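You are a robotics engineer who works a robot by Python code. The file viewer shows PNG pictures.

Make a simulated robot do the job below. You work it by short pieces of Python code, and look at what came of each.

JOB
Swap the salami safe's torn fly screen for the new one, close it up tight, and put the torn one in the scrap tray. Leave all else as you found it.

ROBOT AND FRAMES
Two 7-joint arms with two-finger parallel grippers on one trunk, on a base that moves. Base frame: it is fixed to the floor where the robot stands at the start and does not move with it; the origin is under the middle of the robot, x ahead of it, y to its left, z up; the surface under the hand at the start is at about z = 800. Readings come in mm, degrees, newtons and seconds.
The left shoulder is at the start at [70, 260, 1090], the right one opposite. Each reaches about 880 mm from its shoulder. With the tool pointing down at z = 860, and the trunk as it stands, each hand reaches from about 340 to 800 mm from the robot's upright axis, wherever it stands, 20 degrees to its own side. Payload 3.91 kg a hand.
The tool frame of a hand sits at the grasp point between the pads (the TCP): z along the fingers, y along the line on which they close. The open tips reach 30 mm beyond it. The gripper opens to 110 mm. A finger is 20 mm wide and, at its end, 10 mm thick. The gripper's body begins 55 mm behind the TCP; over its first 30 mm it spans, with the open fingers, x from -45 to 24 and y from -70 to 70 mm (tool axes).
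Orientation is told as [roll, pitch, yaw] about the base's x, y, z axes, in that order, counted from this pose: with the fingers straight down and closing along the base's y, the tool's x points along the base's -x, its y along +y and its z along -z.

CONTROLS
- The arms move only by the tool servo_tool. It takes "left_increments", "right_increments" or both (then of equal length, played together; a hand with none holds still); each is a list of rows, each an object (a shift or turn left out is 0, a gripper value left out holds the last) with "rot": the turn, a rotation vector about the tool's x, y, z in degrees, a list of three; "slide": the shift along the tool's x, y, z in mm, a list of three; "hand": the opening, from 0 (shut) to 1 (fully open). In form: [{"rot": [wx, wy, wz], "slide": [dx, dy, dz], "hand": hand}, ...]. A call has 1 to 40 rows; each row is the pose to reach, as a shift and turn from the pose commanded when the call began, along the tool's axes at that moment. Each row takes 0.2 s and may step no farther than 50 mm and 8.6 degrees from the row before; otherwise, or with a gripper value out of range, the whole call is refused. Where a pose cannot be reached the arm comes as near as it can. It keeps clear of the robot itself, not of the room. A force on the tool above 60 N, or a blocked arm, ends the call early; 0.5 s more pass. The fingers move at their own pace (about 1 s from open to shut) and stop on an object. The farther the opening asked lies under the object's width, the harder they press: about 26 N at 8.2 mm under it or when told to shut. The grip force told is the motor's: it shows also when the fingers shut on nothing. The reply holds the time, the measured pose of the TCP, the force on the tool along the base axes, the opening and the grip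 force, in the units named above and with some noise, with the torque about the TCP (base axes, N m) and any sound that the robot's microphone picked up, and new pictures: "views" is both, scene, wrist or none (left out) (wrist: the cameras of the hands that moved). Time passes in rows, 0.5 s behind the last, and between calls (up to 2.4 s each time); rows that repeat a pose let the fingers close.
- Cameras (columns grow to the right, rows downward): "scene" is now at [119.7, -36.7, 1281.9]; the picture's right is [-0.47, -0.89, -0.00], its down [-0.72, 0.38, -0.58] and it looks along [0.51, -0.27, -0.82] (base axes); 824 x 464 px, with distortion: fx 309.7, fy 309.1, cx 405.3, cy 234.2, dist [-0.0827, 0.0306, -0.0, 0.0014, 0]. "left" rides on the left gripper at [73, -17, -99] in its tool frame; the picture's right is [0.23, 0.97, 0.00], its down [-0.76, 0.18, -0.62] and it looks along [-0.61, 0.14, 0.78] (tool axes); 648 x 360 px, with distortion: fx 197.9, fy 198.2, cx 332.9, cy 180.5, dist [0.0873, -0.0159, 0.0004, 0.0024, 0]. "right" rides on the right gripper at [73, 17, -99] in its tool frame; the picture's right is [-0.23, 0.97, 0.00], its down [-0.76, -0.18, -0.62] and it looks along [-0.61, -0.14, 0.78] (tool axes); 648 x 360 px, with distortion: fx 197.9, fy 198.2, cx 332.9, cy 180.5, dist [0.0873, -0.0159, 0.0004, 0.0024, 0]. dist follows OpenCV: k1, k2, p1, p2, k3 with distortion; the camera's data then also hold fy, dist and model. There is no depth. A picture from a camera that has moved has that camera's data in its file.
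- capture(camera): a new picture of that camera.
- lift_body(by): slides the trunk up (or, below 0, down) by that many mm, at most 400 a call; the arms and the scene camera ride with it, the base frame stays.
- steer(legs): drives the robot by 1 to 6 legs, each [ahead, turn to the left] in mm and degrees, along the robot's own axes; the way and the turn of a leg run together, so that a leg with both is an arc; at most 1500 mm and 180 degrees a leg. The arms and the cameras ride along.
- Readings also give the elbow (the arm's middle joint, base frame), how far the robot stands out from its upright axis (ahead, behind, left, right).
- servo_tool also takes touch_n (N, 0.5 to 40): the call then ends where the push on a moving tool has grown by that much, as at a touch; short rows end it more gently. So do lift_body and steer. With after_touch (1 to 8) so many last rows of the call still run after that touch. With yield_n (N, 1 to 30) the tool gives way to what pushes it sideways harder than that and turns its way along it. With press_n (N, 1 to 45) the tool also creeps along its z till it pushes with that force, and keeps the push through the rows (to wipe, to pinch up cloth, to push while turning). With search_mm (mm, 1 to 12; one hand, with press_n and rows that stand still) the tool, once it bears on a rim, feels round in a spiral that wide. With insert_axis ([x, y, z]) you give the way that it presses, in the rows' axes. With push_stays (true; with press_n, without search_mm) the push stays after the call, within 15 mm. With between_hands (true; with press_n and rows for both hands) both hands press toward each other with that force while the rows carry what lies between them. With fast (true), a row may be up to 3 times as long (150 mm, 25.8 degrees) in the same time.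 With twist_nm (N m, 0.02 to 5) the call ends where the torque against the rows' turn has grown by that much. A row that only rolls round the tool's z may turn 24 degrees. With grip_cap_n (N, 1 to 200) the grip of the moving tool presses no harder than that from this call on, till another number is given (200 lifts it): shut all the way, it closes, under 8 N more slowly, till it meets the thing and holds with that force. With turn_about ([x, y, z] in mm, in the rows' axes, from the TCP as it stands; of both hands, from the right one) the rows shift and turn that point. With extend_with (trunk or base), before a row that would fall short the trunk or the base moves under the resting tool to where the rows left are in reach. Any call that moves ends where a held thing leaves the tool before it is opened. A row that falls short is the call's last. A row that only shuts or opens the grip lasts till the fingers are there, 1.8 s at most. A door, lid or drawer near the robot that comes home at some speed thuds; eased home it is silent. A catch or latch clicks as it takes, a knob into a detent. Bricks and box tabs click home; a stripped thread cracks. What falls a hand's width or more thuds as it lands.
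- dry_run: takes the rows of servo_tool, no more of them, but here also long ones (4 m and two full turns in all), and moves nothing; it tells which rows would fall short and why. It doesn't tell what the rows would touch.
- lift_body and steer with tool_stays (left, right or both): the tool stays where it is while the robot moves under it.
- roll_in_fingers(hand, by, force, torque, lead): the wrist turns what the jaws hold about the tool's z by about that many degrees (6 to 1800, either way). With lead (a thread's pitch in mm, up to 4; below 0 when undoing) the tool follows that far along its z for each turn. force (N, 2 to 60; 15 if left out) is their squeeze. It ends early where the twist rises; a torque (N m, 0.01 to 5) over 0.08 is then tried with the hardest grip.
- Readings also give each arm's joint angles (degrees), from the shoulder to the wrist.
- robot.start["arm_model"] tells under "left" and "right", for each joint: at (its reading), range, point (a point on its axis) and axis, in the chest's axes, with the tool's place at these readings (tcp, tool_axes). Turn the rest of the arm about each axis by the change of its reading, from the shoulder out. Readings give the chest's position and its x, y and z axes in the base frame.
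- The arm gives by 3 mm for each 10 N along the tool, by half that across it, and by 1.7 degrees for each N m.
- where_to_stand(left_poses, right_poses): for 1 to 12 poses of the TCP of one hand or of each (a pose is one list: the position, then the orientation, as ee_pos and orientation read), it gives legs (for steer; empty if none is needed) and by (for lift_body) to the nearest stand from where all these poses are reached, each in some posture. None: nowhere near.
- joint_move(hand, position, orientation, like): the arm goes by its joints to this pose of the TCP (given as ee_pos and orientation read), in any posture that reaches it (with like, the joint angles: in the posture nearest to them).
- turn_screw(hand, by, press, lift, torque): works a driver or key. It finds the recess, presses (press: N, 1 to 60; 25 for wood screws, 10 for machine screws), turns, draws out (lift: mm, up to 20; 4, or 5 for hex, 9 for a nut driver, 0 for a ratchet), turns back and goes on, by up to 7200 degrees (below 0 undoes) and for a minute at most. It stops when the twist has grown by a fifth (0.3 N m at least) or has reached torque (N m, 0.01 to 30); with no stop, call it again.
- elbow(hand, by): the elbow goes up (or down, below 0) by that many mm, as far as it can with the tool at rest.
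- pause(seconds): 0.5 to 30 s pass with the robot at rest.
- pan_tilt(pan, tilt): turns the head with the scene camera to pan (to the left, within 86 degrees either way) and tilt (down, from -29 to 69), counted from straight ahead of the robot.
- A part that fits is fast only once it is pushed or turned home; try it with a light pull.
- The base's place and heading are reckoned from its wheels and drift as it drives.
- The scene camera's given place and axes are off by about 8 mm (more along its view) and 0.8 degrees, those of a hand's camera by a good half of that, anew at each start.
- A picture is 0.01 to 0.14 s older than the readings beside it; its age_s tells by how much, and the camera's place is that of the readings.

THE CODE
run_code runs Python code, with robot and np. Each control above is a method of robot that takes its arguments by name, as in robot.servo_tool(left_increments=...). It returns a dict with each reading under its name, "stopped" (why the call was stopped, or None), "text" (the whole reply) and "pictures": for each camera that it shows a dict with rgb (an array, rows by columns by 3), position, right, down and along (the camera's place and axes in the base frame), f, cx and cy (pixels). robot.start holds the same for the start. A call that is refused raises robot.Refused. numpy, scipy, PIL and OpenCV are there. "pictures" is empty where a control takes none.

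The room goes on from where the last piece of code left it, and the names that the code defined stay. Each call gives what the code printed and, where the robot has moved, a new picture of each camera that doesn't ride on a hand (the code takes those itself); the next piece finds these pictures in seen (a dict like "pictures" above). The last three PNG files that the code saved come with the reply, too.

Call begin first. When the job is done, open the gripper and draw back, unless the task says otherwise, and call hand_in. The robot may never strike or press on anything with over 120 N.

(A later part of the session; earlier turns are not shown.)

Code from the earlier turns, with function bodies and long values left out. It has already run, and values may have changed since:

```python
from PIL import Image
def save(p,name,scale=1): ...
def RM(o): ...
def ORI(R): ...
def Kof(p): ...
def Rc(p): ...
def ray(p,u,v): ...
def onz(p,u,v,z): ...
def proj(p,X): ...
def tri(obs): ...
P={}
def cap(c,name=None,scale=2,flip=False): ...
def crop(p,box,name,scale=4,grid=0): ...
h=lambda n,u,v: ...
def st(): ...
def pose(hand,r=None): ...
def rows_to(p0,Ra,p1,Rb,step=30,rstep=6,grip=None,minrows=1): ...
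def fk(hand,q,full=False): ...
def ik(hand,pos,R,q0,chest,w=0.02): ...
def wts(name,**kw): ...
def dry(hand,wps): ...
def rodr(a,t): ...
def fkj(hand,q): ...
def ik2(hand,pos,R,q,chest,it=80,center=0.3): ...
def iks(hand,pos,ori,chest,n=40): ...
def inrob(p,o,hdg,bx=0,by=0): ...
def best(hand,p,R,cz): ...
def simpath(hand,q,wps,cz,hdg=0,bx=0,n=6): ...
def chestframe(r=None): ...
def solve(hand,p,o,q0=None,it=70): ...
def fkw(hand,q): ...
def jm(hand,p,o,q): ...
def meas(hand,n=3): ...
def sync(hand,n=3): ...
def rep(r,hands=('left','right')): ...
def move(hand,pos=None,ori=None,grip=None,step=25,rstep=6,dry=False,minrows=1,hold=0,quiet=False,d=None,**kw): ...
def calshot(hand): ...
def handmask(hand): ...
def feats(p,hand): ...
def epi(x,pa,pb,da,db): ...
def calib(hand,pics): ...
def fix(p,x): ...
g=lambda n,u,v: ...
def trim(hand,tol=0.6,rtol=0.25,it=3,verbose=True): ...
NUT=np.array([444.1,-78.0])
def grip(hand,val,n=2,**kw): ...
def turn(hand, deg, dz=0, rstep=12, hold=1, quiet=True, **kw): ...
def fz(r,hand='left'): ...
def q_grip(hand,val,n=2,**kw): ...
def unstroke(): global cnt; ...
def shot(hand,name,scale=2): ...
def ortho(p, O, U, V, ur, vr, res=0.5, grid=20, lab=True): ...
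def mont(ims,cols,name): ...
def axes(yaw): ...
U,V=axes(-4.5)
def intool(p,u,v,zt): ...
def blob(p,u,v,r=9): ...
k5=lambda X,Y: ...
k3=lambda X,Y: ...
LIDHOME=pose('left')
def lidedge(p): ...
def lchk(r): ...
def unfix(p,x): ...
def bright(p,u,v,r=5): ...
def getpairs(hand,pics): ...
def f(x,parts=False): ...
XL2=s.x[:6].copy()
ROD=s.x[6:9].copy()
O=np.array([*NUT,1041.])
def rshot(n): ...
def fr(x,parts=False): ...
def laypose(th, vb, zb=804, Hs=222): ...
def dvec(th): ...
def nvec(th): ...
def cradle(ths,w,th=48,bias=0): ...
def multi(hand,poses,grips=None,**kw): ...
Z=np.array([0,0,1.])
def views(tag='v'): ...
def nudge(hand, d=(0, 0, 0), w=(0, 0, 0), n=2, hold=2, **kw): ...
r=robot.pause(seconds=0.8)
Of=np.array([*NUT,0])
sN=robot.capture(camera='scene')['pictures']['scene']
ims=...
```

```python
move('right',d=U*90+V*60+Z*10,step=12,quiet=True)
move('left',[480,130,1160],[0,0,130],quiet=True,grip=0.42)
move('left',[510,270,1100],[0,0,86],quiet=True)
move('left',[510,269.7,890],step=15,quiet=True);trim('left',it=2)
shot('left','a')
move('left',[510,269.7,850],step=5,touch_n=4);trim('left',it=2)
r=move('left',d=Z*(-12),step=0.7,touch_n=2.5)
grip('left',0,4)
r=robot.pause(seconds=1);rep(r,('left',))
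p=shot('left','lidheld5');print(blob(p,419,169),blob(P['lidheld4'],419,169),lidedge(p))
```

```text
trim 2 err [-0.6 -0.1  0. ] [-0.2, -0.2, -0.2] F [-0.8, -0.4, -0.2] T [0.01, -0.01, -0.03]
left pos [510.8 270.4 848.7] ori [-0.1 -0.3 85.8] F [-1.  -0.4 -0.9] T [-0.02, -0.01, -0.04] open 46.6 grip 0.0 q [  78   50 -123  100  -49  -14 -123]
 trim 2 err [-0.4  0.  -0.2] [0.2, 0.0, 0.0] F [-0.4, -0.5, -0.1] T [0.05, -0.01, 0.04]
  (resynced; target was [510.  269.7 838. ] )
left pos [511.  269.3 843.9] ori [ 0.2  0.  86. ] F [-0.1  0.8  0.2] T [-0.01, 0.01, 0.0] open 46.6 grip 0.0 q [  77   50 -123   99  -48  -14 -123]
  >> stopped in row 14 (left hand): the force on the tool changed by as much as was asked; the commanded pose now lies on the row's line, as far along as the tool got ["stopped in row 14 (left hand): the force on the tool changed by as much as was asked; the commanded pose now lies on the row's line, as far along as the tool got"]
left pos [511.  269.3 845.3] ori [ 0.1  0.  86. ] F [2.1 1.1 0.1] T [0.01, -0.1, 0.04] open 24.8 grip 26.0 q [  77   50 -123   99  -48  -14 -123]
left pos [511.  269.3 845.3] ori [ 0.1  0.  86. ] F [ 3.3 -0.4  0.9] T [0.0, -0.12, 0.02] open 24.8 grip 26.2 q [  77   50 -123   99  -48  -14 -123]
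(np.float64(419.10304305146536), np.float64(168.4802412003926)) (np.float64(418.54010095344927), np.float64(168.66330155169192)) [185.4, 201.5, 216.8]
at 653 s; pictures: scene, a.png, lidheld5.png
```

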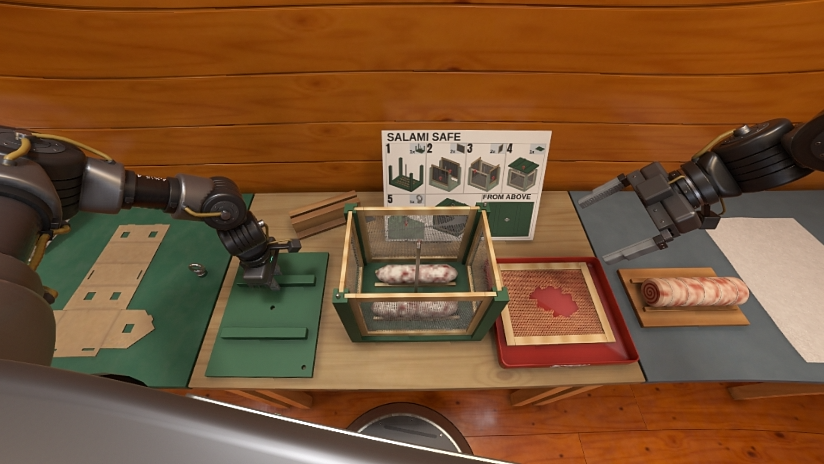

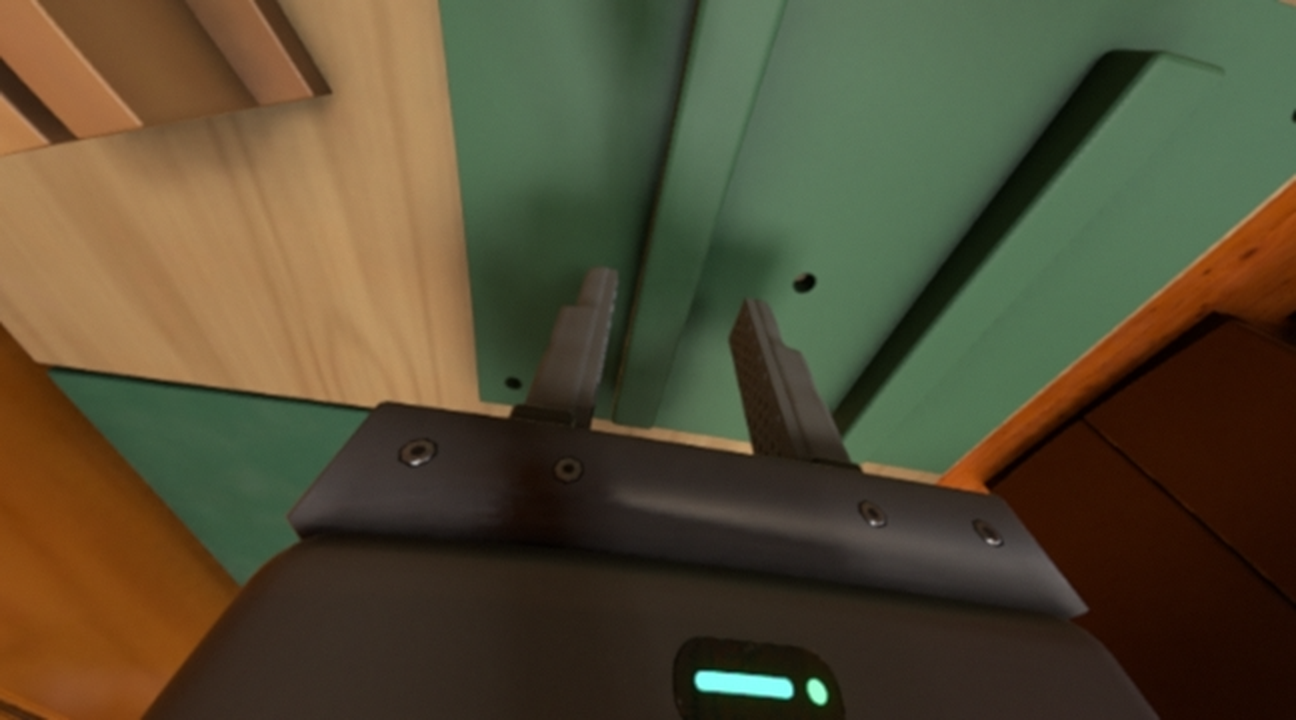

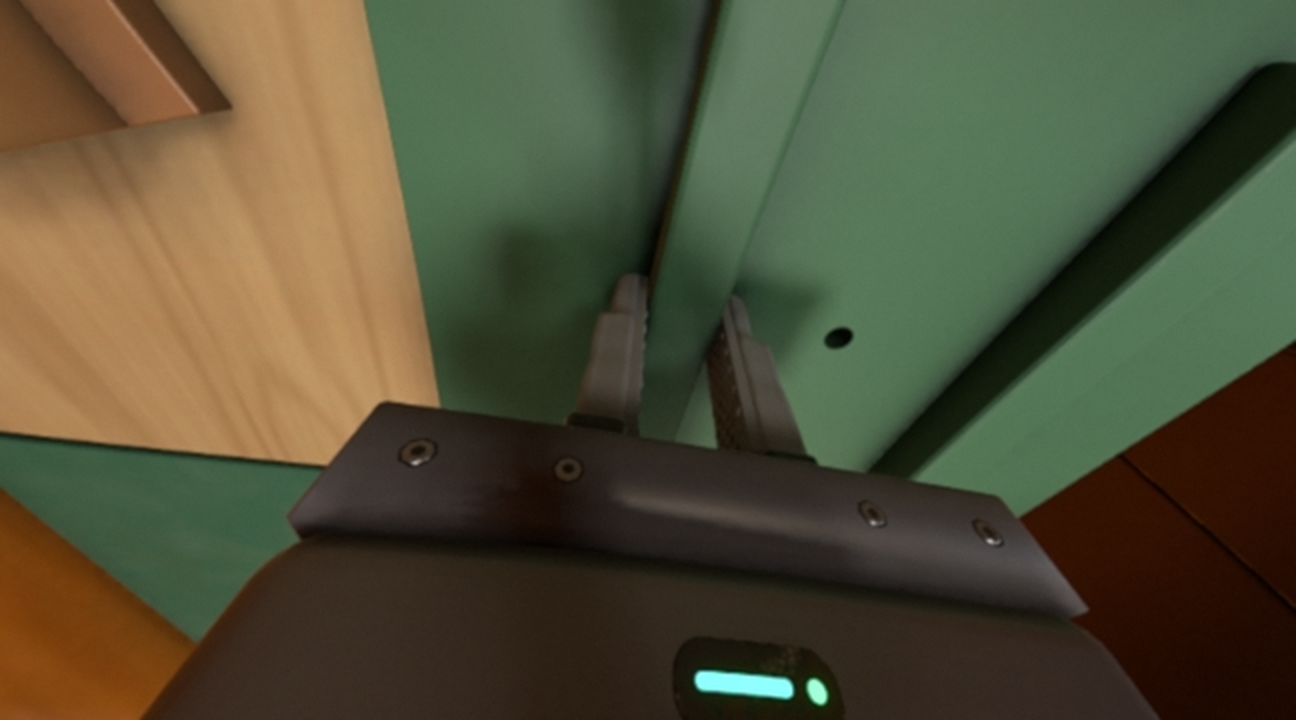

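```python
def hchk():
    p=robot.capture(camera='left')['pictures']['left'];P['cur']=p
    b=np.array(blob(p,419,169));print('   hole',np.round(b,1));return np.linalg.norm(b-[418.8,168.6])<2.5
ok=True
for dz in (3,4,5,10,25):
    move('left',d=Z*dz,step=1.5 if dz<20 else 4,hold=2);ok=hchk()
    if not ok:break
if ok:
    move('left',[510,270,1125],[0,0,86],step=10);ok=hchk()
if ok:
    move('left',[480,130,1133],[0,0,150],step=10,rstep=3);ok=hchk()
if ok:
    move('left',[450,-11.3,1125],[0,0,175.4],step=8,rstep=2);trim('left',it=2);ok=hchk()
print(LIDHOME[0],ORI(LIDHOME[1]))
shot('right','a');
```

```text
left pos [510.3 268.8 845. ] ori [-0.1  0.  86. ] F [-0.3  0.5 -4.7] T [-0.02, -0.36, -0.05] open 24.8 grip 25.9 q [  77   50 -123   99  -48  -14 -123]
   hole [419.1 168.4]
left pos [509.8 269.6 847.8] ori [-0.3  0.  86. ] F [-0.1  0.  -5.6] T [0.01, -0.36, -0.03] open 24.8 grip 25.9 q [  78   51 -123  100  -49  -15 -123]
   hole [419.1 168.4]
left pos [509.9 270.8 855.1] ori [ 0.   0.1 86. ] F [-0.6 -0.2 -5.7] T [-0.02, -0.35, 0.02] open 24.8 grip 25.8 q [  79   51 -123  101  -50  -14 -123]
   hole [419.1 168.4]
left pos [510.9 269.1 865.2] ori [ 0.   0.1 86. ] F [-0.5 -0.2 -5.1] T [-0.01, -0.41, 0.01] open 24.8 grip 26.0 q [  80   52 -122  102  -52  -14 -122]
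   hole [419.1 168.3]
left pos [511.  268.9 891.5] ori [ 0.   0.1 86. ] F [ 0.1  0.1 -4.7] T [-0.04, -0.38, 0.04] open 24.8 grip 26.3 q [  83   53 -122  105  -55  -13 -120]
   hole [419.1 168.3]
left pos [ 510.   271.7 1123.8] ori [ 0.   0.1 86. ] F [ 1.3 -0.1 -4.6] T [-0.03, -0.34, 0.01] open 24.8 grip 26.7 q [ 120   58 -122  123  -77   10 -107]
   hole [419.1 168.2]
left pos [ 479.5  132.1 1132.3] ori [ -0.2   0.1 149.9] F [-0.9  0.2 -5.8] T [0.34, -0.18, -0.02] open 24.8 grip 26.4 q [ 116   37 -115  128  -71   10  -17]
   hole [418.5 168.4]
left pos [ 449.5   -9.9 1123.4] ori [ -0.1   0.4 175.1] F [ 0.2 -0.4 -5.2] T [0.34, -0.01, -0.03] open 24.8 grip 25.7 q [ 110   15 -108  119  -70   11   23]
 trim 2 err [-0.3  0.2  1.1] [0.1, -0.2, 0.2] F [0.1, -0.2, -5.8] T [0.38, -0.03, 0.03]
   hole [418.7 168.4]
[ 449.1  -11.8 1083. ] [ -0.3   0.  175.4]
at 678 s; pictures: scene, a.png
```

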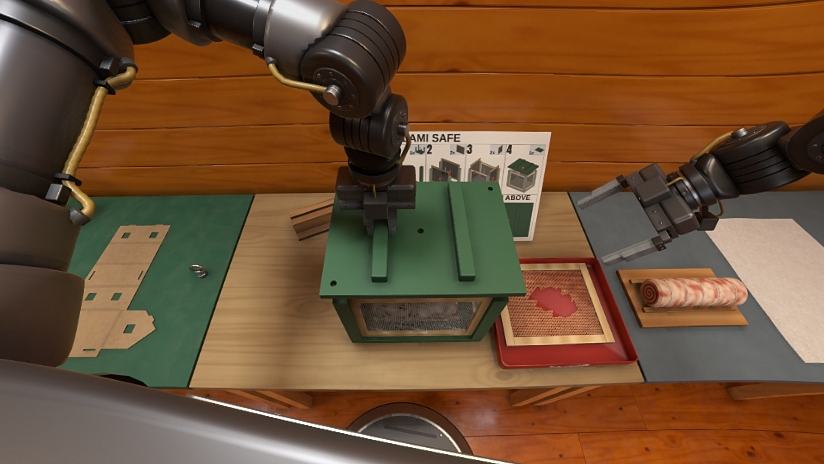

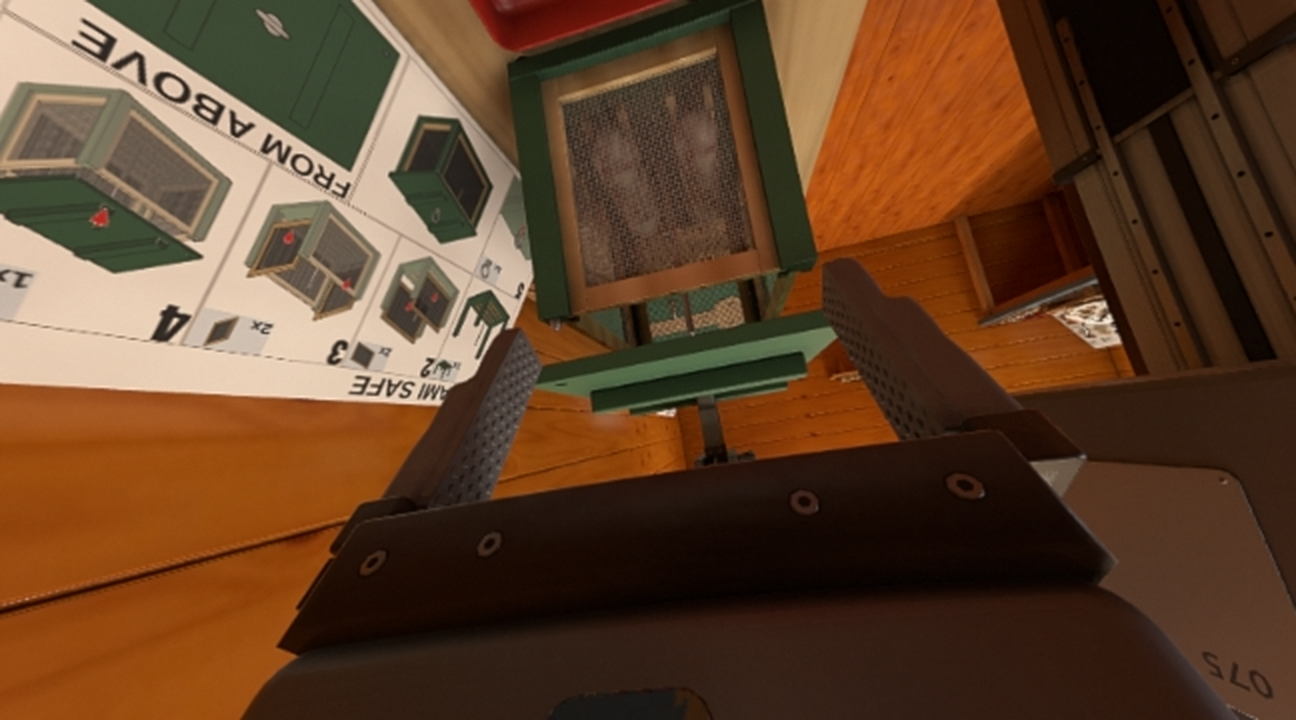

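```python
move('left',[449.7,-11.4,1108],[0,0,175.4],step=2,touch_n=3);trim('left',it=3)
r=move('left',d=Z*(-28),step=0.7,touch_n=3)
r=robot.pause(seconds=0.8);rep(r,('left',))
shot('left','a');shot('right','b');
```

```text
left pos [ 448.7  -12.7 1107.1] ori [  0.    0.1 175.6] F [ 0.9  0.1 -5.3] T [0.36, -0.06, 0.0] open 24.8 grip 26.0 q [ 108   15 -109  118  -69    9   23]
 trim 3 err [-0.5 -0.5 -1.5] [0.2, 0.4, 0.2] F [0.2, 0.9, -5.5] T [0.34, -0.03, 0.01]
  (resynced; target was [ 449.7  -11.4 1080. ] )
left pos [ 450.1  -10.3 1084.3] ori [  0.3  -0.3 175.6] F [-0.2  0.5 -4.4] T [0.14, -0.08, -0.04] open 24.8 grip 25.7 q [ 106   15 -111  117  -68    6   21]
  >> stopped in row 38 (left hand): the force on the tool changed by as much as was asked; the commanded pose now lies on the row's line, as far along as the tool got ["stopped in row 38 (left hand): the force on the tool changed by as much as was asked; the commanded pose now lies on the row's line, as far along as the tool got"]
left pos [ 449.7  -10.1 1084.4] ori [  0.3  -0.4 175.6] F [-0.1  0.  -5.3] T [0.3, -0.06, 0.0] open 24.8 grip 25.9 q [ 106   15 -111  117  -68    6   21]
at 694 s; pictures: scene, a.png, b.png
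```

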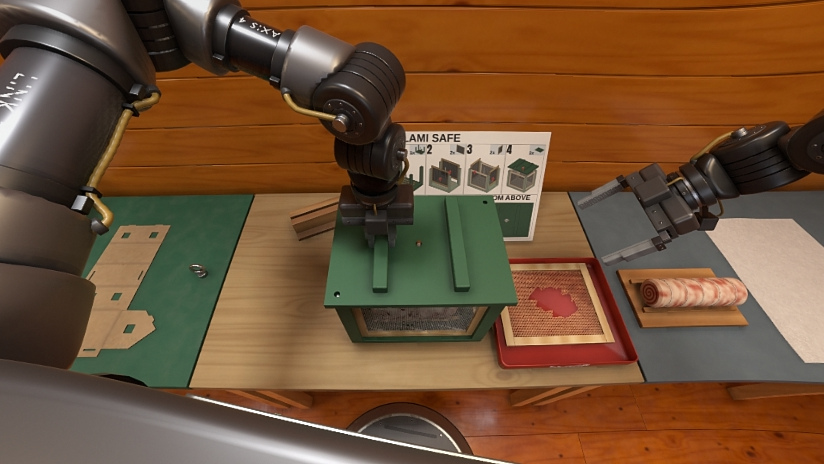

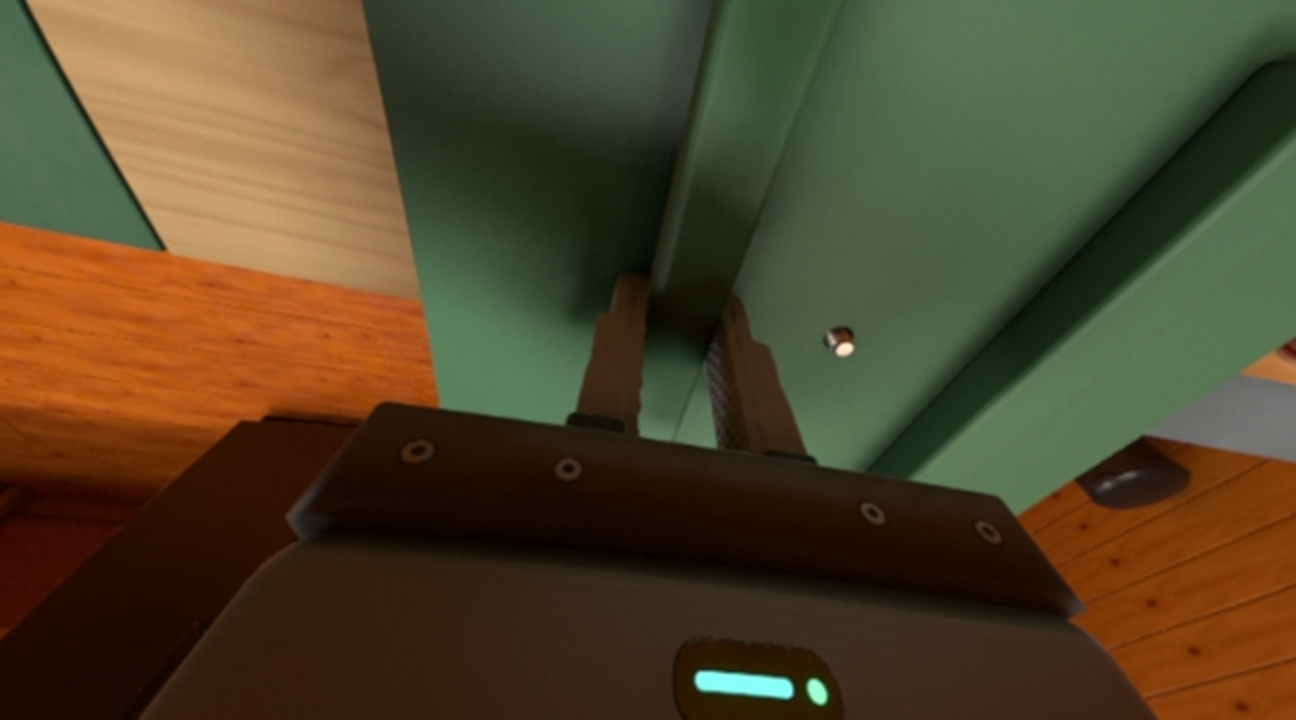

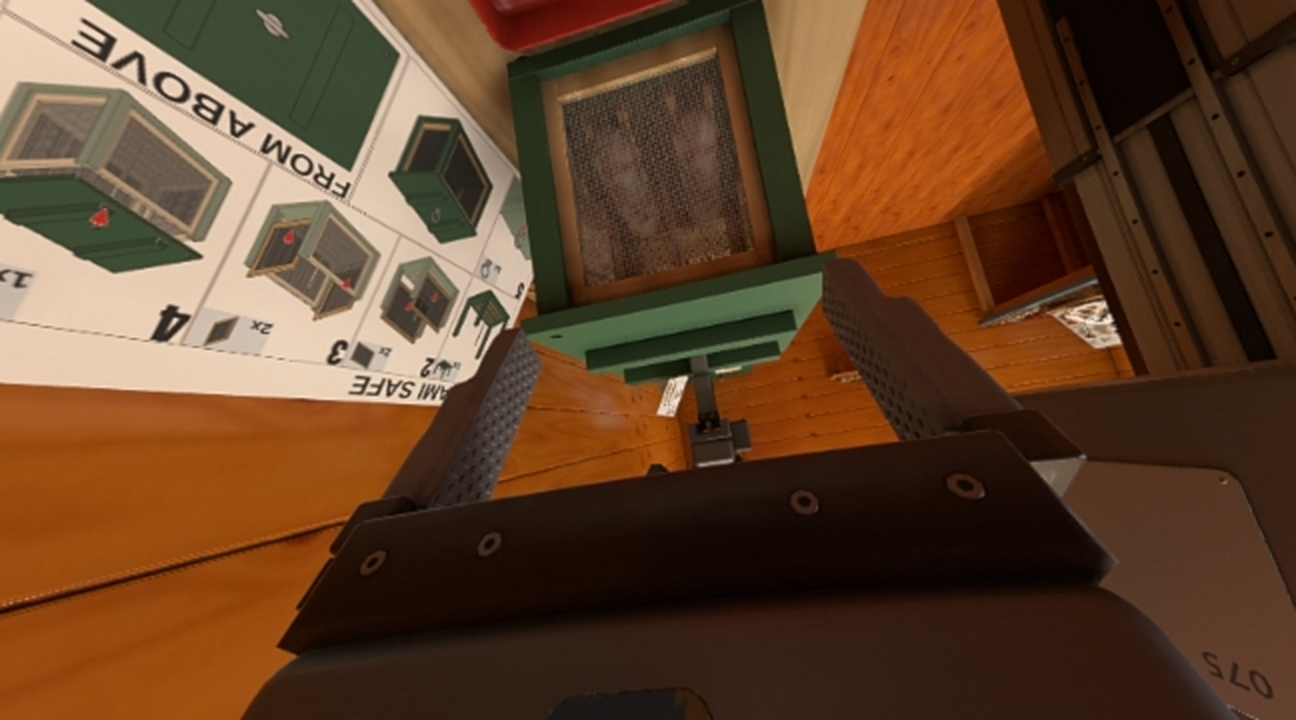

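```python
for i in range(5):
    r=move('left',None,[0.1,0,175.5],d=Z*(-0.8),hold=3)
    if fz(r)>-1: break
grip('left',0.3,3);grip('left',0.45,1)
move('left',d=Z*40,step=6,quiet=True)
move('left',[*NUT,1135],[0,0,176],quiet=True,grip=0.5)
for yw in (176,92,182,272):
    move('left',[*NUT,1130],[0,0,yw],quiet=True);p=shot('left','rod%d'%yw,0)
    uv=proj(p,ROD)[0];b=bright(p,*uv,6);print(yw,p['tcp'][0],np.round(uv,1),np.round(b,1),onz(p,*b,1060.4))
mont([Image.fromarray(P['rod%d'%y]['rgb']) for y in (176,92,182,272)],2,'a.png')
```

```text
left pos [ 452.1  -10.6 1084.4] ori [  0.2  -0.2 175.5] F [ 0.5 -0.1 -4.6] T [0.06, 0.08, -0.01] open 24.8 grip 26.3 q [ 106   14 -111  117  -68    6   22]
left pos [ 452.2  -10.6 1084.4] ori [  0.1  -0.1 175.5] F [-0.3 -0.7 -0.1] T [0.09, 0.09, -0.07] open 24.8 grip 25.9 q [ 106   14 -111  117  -68    6   22]
left pos [ 452.5  -10.6 1084.3] ori [  0.1  -0.2 175.5] F [ 0.3  0.7 -0.2] T [0.0, 0.03, 0.02] open 32.9 grip 0.1 q [ 106   14 -111  117  -68    6   21]
left pos [ 451.7  -10.8 1084.2] ori [  0.1  -0.2 175.5] F [0.3 0.4 0. ] T [-0.02, 0.02, 0.03] open 49.6 grip 0.2 q [ 106   14 -111  117  -68    6   22]
176 [ 442.2  -80.3 1132.3] [334.1 127.6] [334.4 127.6] [ 445.2  -78.7 1060.4]
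92 [ 444.6  -79.4 1129.2] [335.  130.3] [339.5 126.9] [ 442.2  -82.8 1060.4]
182 [ 444.5  -79.2 1129.3] [335.4 129.9] [335.4 129.4] [ 445.6  -78.4 1060.4]
272 [ 444.3  -79.8 1130.4] [335.8 130.6] [337.  129.1] [ 445.9  -76.8 1060.4]
at 715 s; pictures: scene, a.png
```

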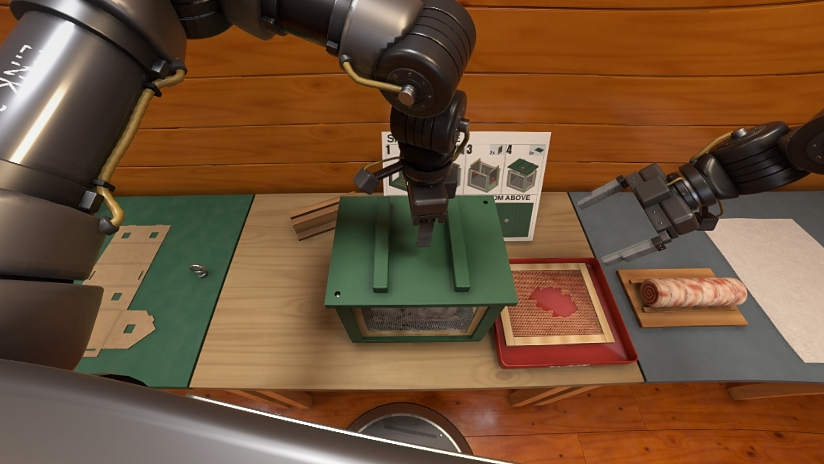

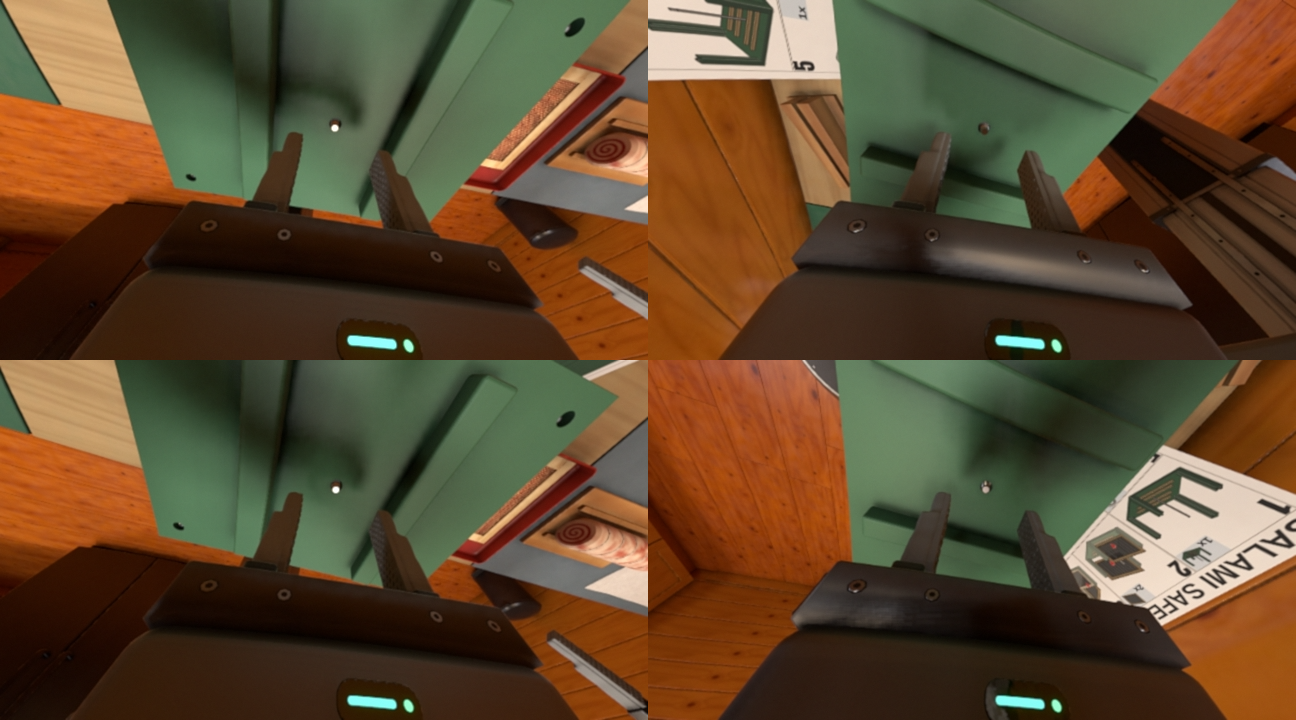

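```python
move('left',[480,100,1170],quiet=True)
move('left',[560,490,1100],quiet=True)
move('left',[561.4,487,905],quiet=True,grip=0.45);trim('left',it=2)
shot('left','np1',0)
move('left',[561.4,487.2,845.3],step=6,touch_n=3);trim('left',it=3)
shot('left','np2',0)
pp=fix(P['nutpark'],XL2)
X,Y=np.array([0,-1.,0]),np.array([1.,0,0])
mont([ortho(p,[561.4,487,814.5],X,Y,(-35,35),(-35,35),0.14,10) for p in (pp,P['np1'],P['np2'])]+[ortho(p,[561.4,487,836],X,Y,(-35,35),(-35,35),0.14,10) for p in (pp,P['np1'],P['np2'])],3,'a.png')
print(P['np2']['tcp'][0],ORI(P['np2']['tcp'][1]))
```

```text
trim 2 err [-1.8  0.6 -4.5] [-0.0, -0.2, 0.2] F [0.5, 0.2, -0.4] T [0.0, -0.01, 0.0]
left pos [563.5 488.2 850.4] ori [  0.    0.1 -87.8] F [ 0.5 -0.5 -0.9] T [-0.02, -0.03, -0.01] open 49.6 grip 0.1 q [  78   64 -126   72  -44    8   30]
 trim 3 err [ 0.3 -1.   1. ] [0.1, 0.1, -0.2] F [-0.4, -0.3, -0.4] T [0.0, 0.02, 0.02]
[561.  488.2 844.3] [  0.1  -0.1 -88.2]
at 734 s; pictures: scene, a.png
```

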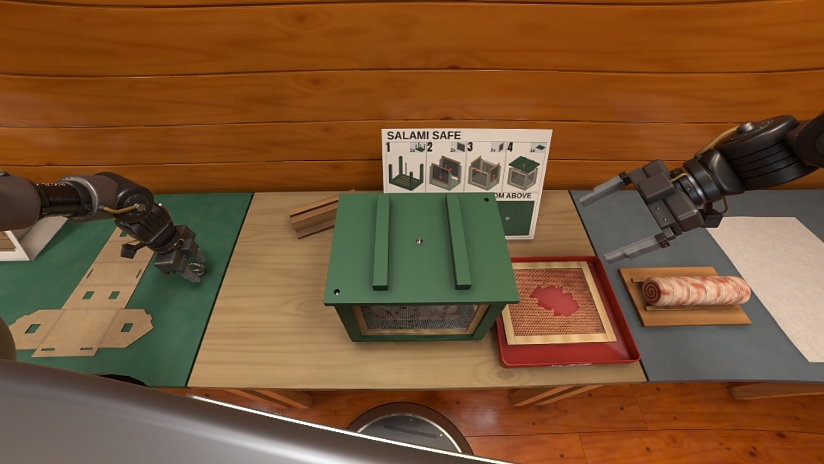

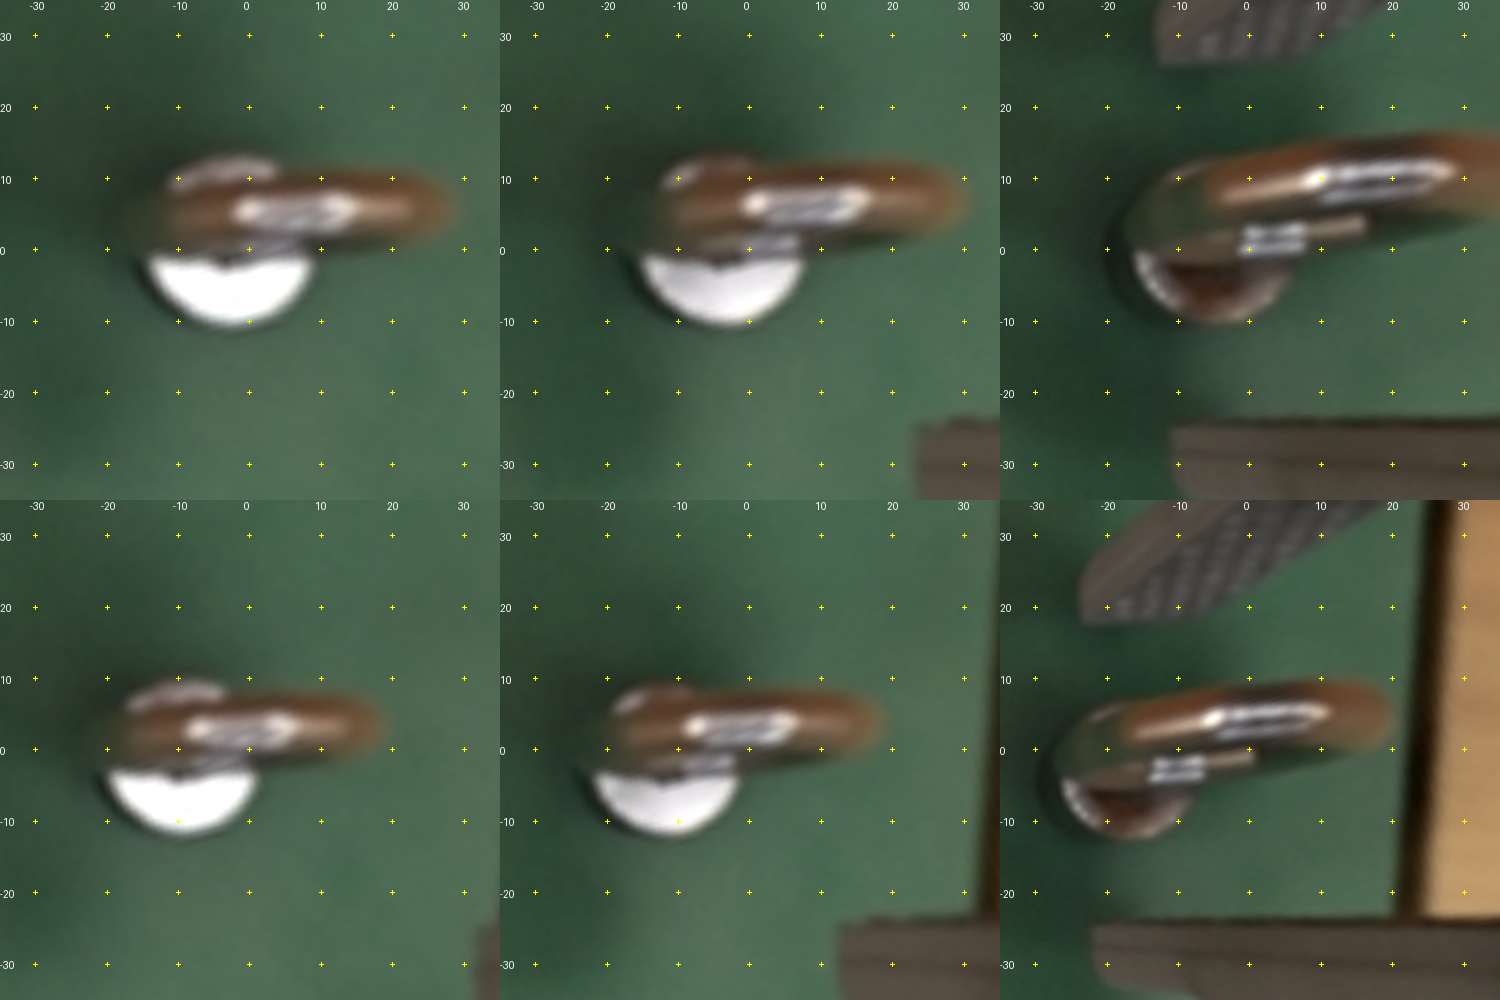

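```python
move('left',[562.4,488.4,845.5],minrows=2,hold=2);trim('left',it=2)
grip('left',0.15,2);grip('left',0,3)
move('left',d=Z*10,step=2,hold=1);move('left',d=Z*50,step=8)
p=shot('left','np3',0)
mont([Image.fromarray(x['rgb']).crop((300,115,380,215)).resize((640,800),Image.BICUBIC) for x in (P['nutup'],p)],2,'a.png')
```

```text
left pos [562.2 490.1 844.6] ori [  0.1  -0.1 -88.1] F [ 0.   0.2 -0.4] T [0.03, 0.01, 0.0] open 49.6 grip 0.0 q [  77   64 -126   72  -43    8   30]
 trim 2 err [ 0.3  0.4 -0.2] [0.1, 0.1, -0.2] F [-0.3, 0.1, 0.0] T [0.01, 0.02, 0.01]
left pos [563.8 488.2 845.8] ori [  0.1  -0.1 -87.6] F [-0.9  0.2  0.9] T [0.0, 0.02, -0.01] open 16.8 grip 0.1 q [  77   64 -125   72  -43    8   30]
left pos [563.6 488.5 846.6] ori [  0.1  -0.1 -87.6] F [ 0.1 -0.3  0. ] T [-0.01, 0.0, 0.03] open 8.0 grip 26.0 q [  77   64 -125   72  -43    8   30]
left pos [563.5 489.2 856.2] ori [  0.1  -0.1 -87.6] F [ 0.3 -0.5 -0.7] T [0.01, 0.0, -0.02] open 8.0 grip 26.4 q [  79   65 -125   73  -45    7   30]
left pos [563.4 486.3 905.9] ori [  0.2  -0.1 -87.6] F [ 0.3  0.6 -1. ] T [0.0, 0.02, 0.01] open 8.0 grip 25.9 q [  86   69 -124   79  -53    5   29]
at 743 s; pictures: scene, a.png
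```

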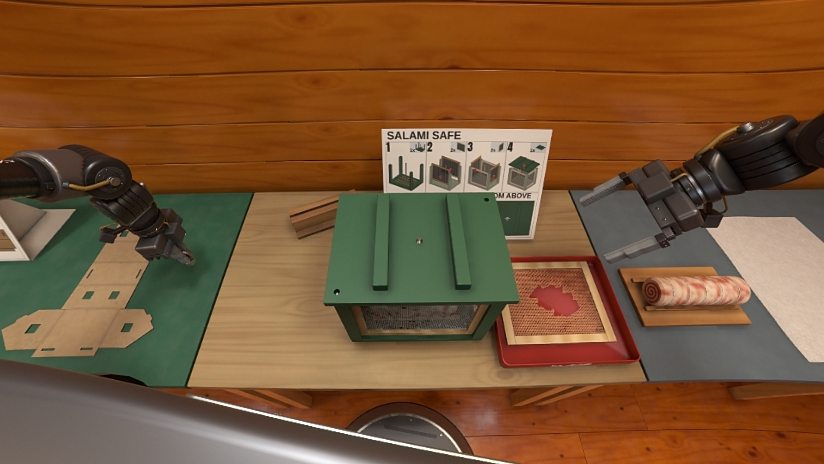

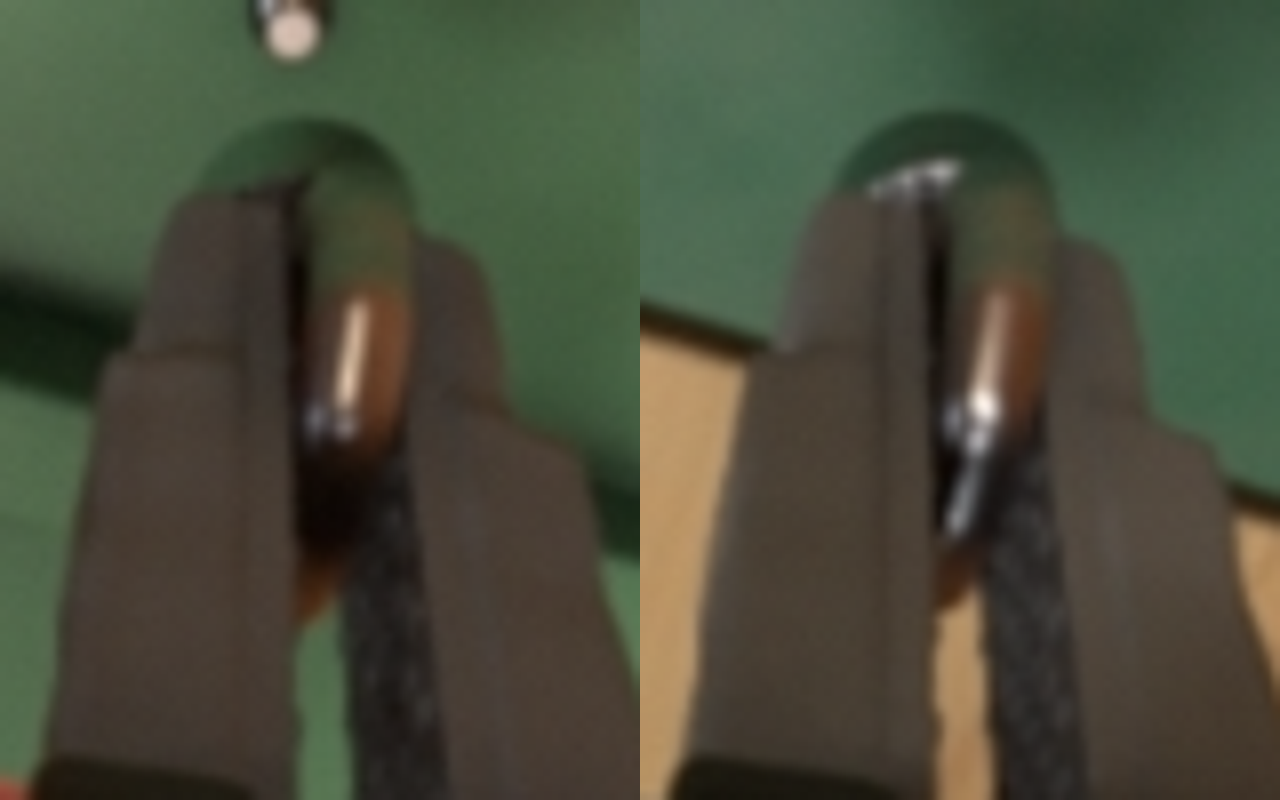

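```python
move('left',[560,490,1100],step=18,quiet=True)
move('left',[500,200,1170],step=18,quiet=True)
move('left',[444.4,-78.2,1150],[0,0,272],step=18,quiet=True);trim('left',it=2)
p=shot('left','np4',0);print('rod seen at',onz(p,*bright(p,*proj(p,ROD)[0],5),1060.4))
move('left',[444.4,-78.2,1113],step=4,touch_n=3);trim('left',it=3)
r=move('left',d=Z*(-12),step=0.5,touch_n=2.5)
r=robot.pause(seconds=0.8);rep(r,('left',))
shot('left','a');p=shot('right','b');crop(p,(300,150,400,230),'c.png',10)
```

```text
trim 2 err [-0.2 -0.6 -1.1] [-0.4, -0.0, -0.2] F [-0.7, 1.0, -0.5] T [-0.01, -0.01, 0.04]
rod seen at [ 446.3  -78.4 1060.4]
left pos [ 446.1  -77.9 1114.8] ori [ -0.4   0.  -88.2] F [-0.1  0.2 -1.3] T [0.01, -0.04, 0.01] open 8.0 grip 25.8 q [ 112    5 -111  108  -65   15  120]
 trim 2 err [-0.4  0.3 -0.2] [0.2, 0.0, -0.1] F [-0.7, 0.4, -1.5] T [0.0, -0.01, -0.01]
  (resynced; target was [ 444.4  -78.2 1101. ] )
left pos [ 444.3  -79.9 1108. ] ori [  0.2   0.  -88. ] F [3.1 0.3 0.7] T [0.02, 0.02, 0.01] open 8.0 grip 26.2 q [ 112    4 -112  109  -64   14  121]
  >> stopped in row 12 (left hand): the force on the tool changed by as much as was asked; the commanded pose now lies on the row's line, as far along as the tool got ["stopped in row 12 (left hand): the force on the tool changed by as much as was asked; the commanded pose now lies on the row's line, as far along as the tool got"]
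left pos [ 444.3  -79.9 1108. ] ori [  0.2   0.  -88. ] F [3.  0.2 0.5] T [0.04, 0.03, 0.03] open 8.0 grip 26.5 q [ 112    4 -112  109  -64   14  121]
at 767 s; pictures: scene, a.png, b.png, c.png
```

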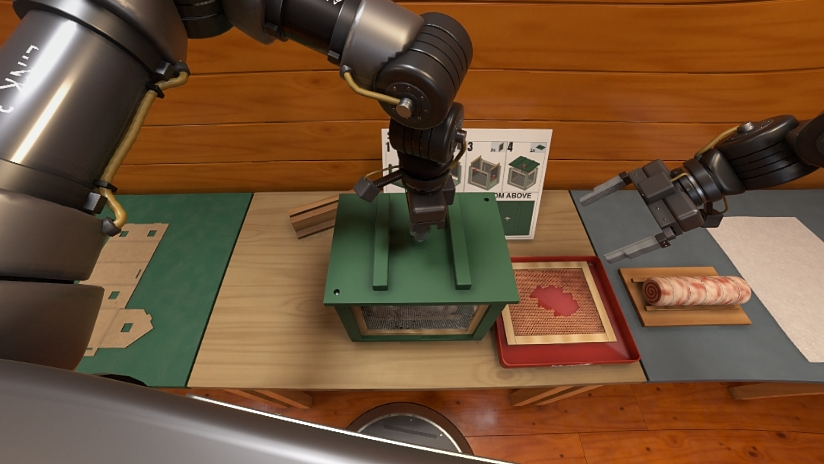

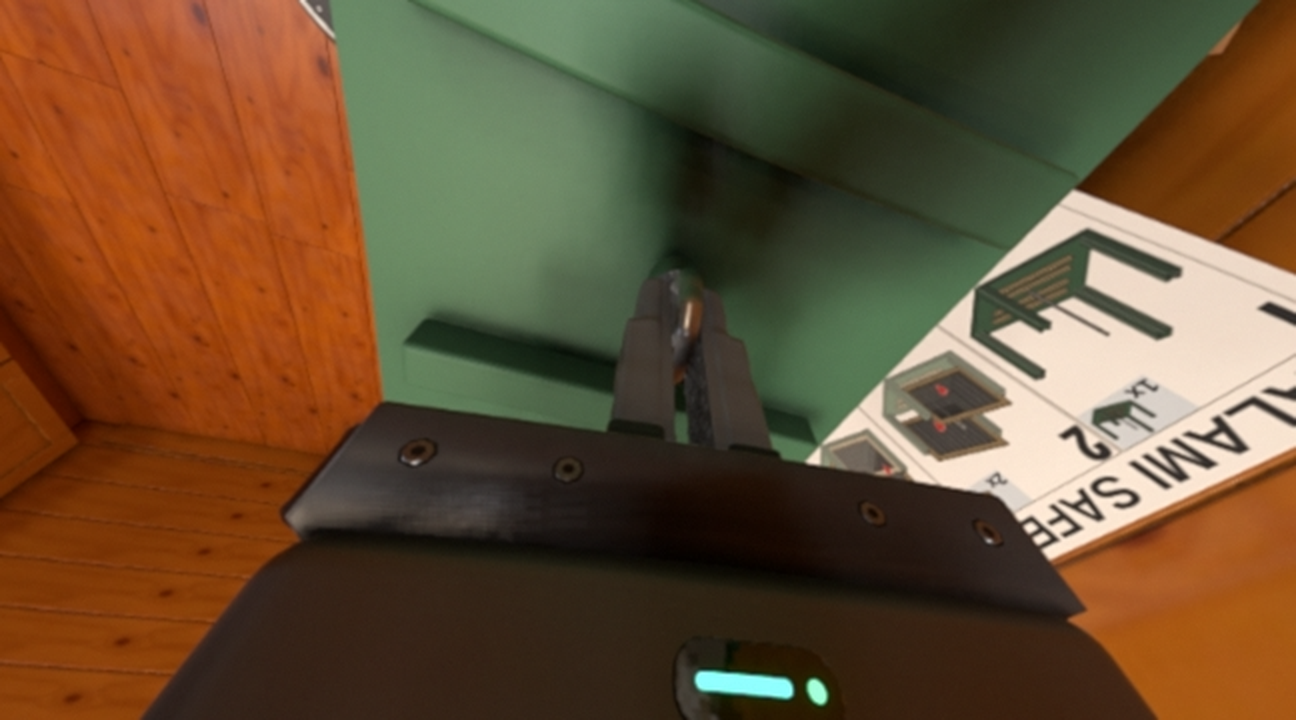

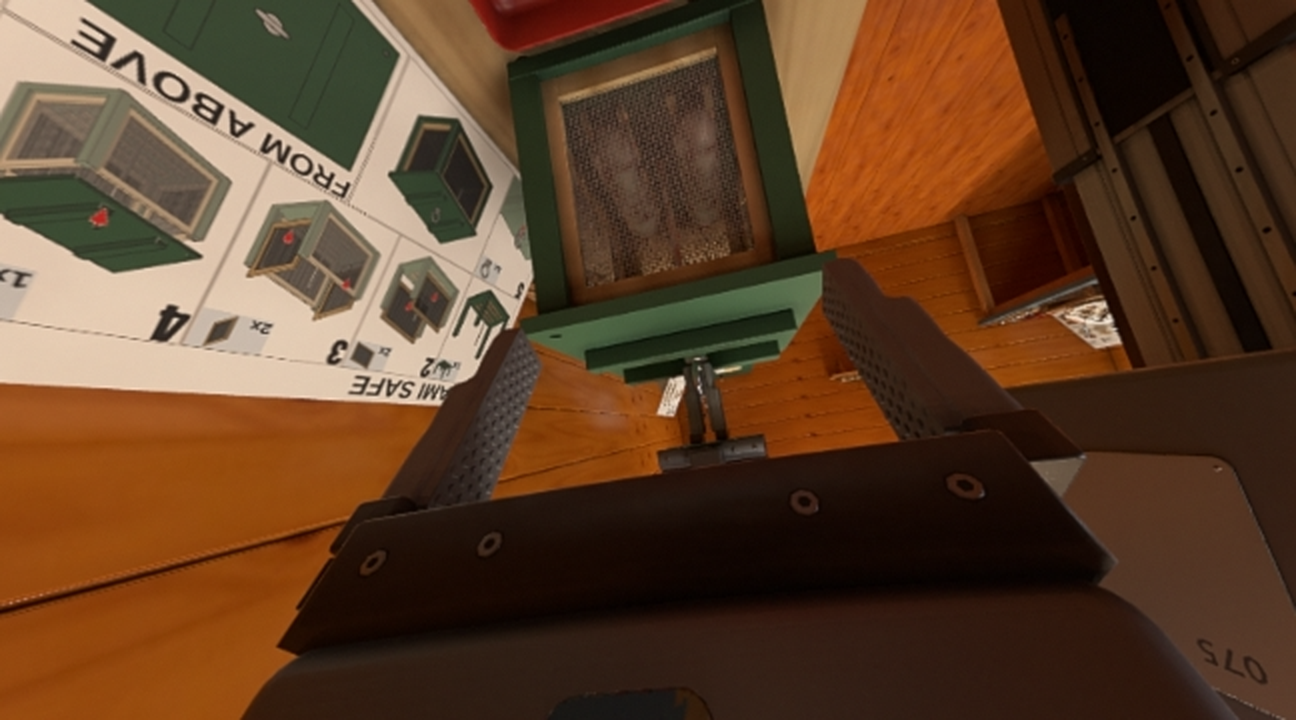

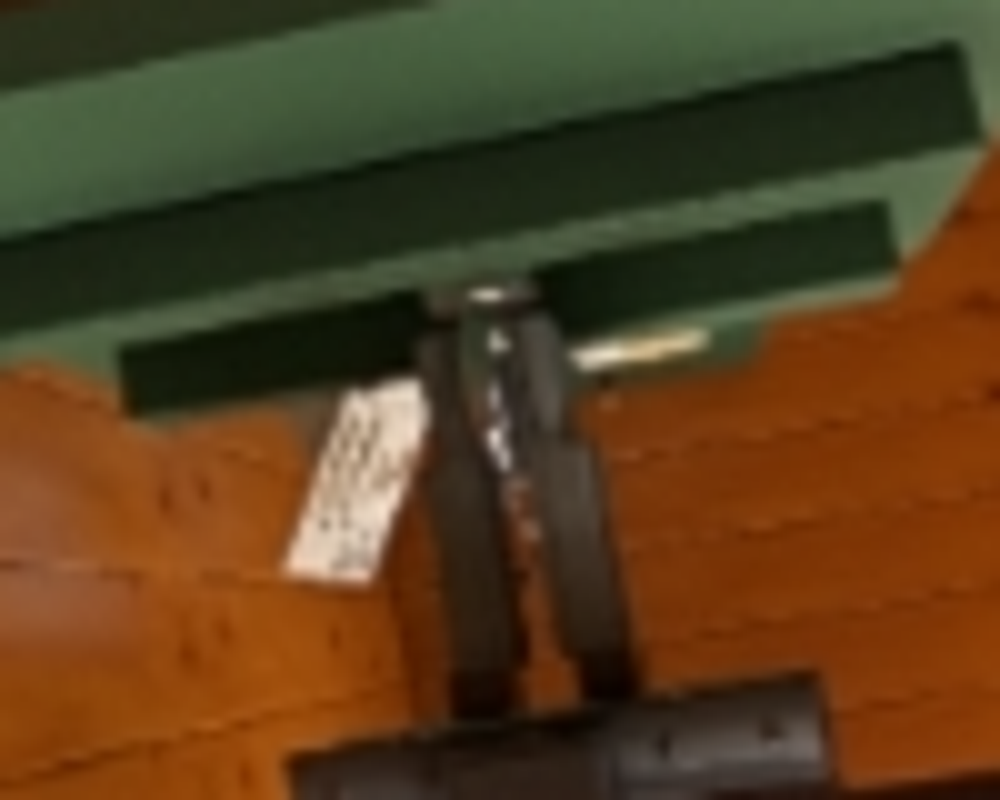

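```python
r=move('left',[445.1,-79.0,1107.0],minrows=3,hold=3)
r=move('left',d=Z*(-0.6),hold=3)
for k in range(4):
    r=turn('left',-45,-0.17,rstep=6,hold=2,quiet=False,twist_nm=0.25)
    if r['stopped']:break
```

```text
left pos [ 444.3  -79.9 1108. ] ori [  0.1  -0.1 -88.1] F [-0.2 -3.5  0. ] T [0.01, 0.02, 0.01] open 8.0 grip 25.8 q [ 111    4 -112  109  -64   14  120]
left pos [ 444.3  -79.9 1108. ] ori [  0.1  -0.1 -88.1] F [-0.2 -4.2  3.7] T [0.06, 0.04, 0.04] open 8.0 grip 26.2 q [ 111    4 -112  109  -64   14  120]
left pos [ 444.1  -79.8 1107.9] ori [   0.1   -0.1 -133.1] F [-2.2 -3.1  2.4] T [-0.04, 0.01, 0.02] open 8.0 grip 26.2 q [ 114    3 -116  109  -60   15   76]
left pos [ 443.9  -79.5 1107.7] ori [   0.    0. -178.] F [ 0.2 -2.3  3.8] T [-0.01, 0.05, 0.03] open 8.0 grip 26.4 q [ 116    2 -119  110  -55   16   33]
left pos [ 444.   -78.9 1107.7] ori [  0.1   0.  136.8] F [ 0.5 -2.7  2.2] T [0.0, 0.01, 0.03] open 8.0 grip 25.4 q [ 119    0 -123  110  -50   17  -12]
left pos [ 444.2  -78.8 1107.5] ori [ 0.  0. 92.] F [-0.3 -1.2  2.7] T [-0.01, 0.01, 0.06] open 8.0 grip 26.2 q [ 122   -1 -128  110  -45   18  -55]
at 778 s; pictures: scene
```

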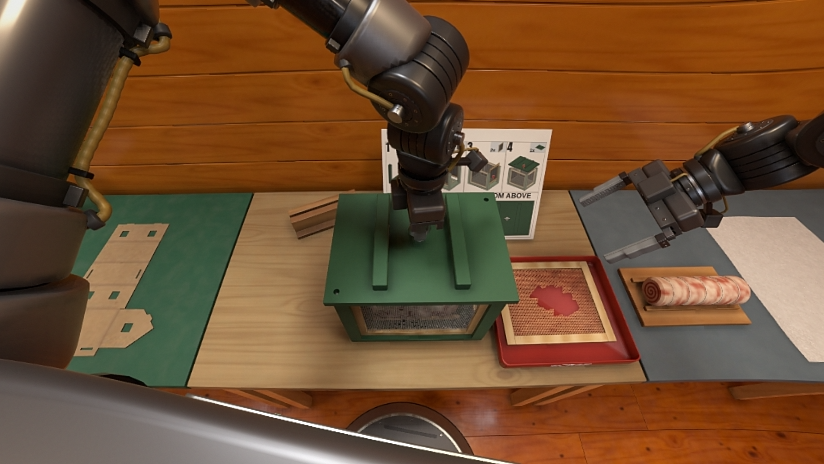

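```python
r=move('left',d=Z*3.2,minrows=3,hold=4)
held=fz(r)<-2.5 and r['left_ee_pos'][2]<1108.4
r=move('left',d=Z*(-2.2),minrows=2,hold=3)
print(held)
```

```text
left pos [ 444.2  -78.8 1107.5] ori [ 0.1  0.  92. ] F [-1.1 -1.7 -4.7] T [-0.03, 0.02, -0.01] open 8.0 grip 25.7 q [ 122   -1 -128  110  -45   18  -55]
left pos [ 444.3  -78.8 1107.5] ori [ 0.1  0.  92. ] F [-1.6 -1.9 -0.4] T [-0.03, -0.01, -0.01] open 8.0 grip 25.9 q [ 122   -1 -128  110  -45   18  -55]
True
at 780 s; pictures: scene
```

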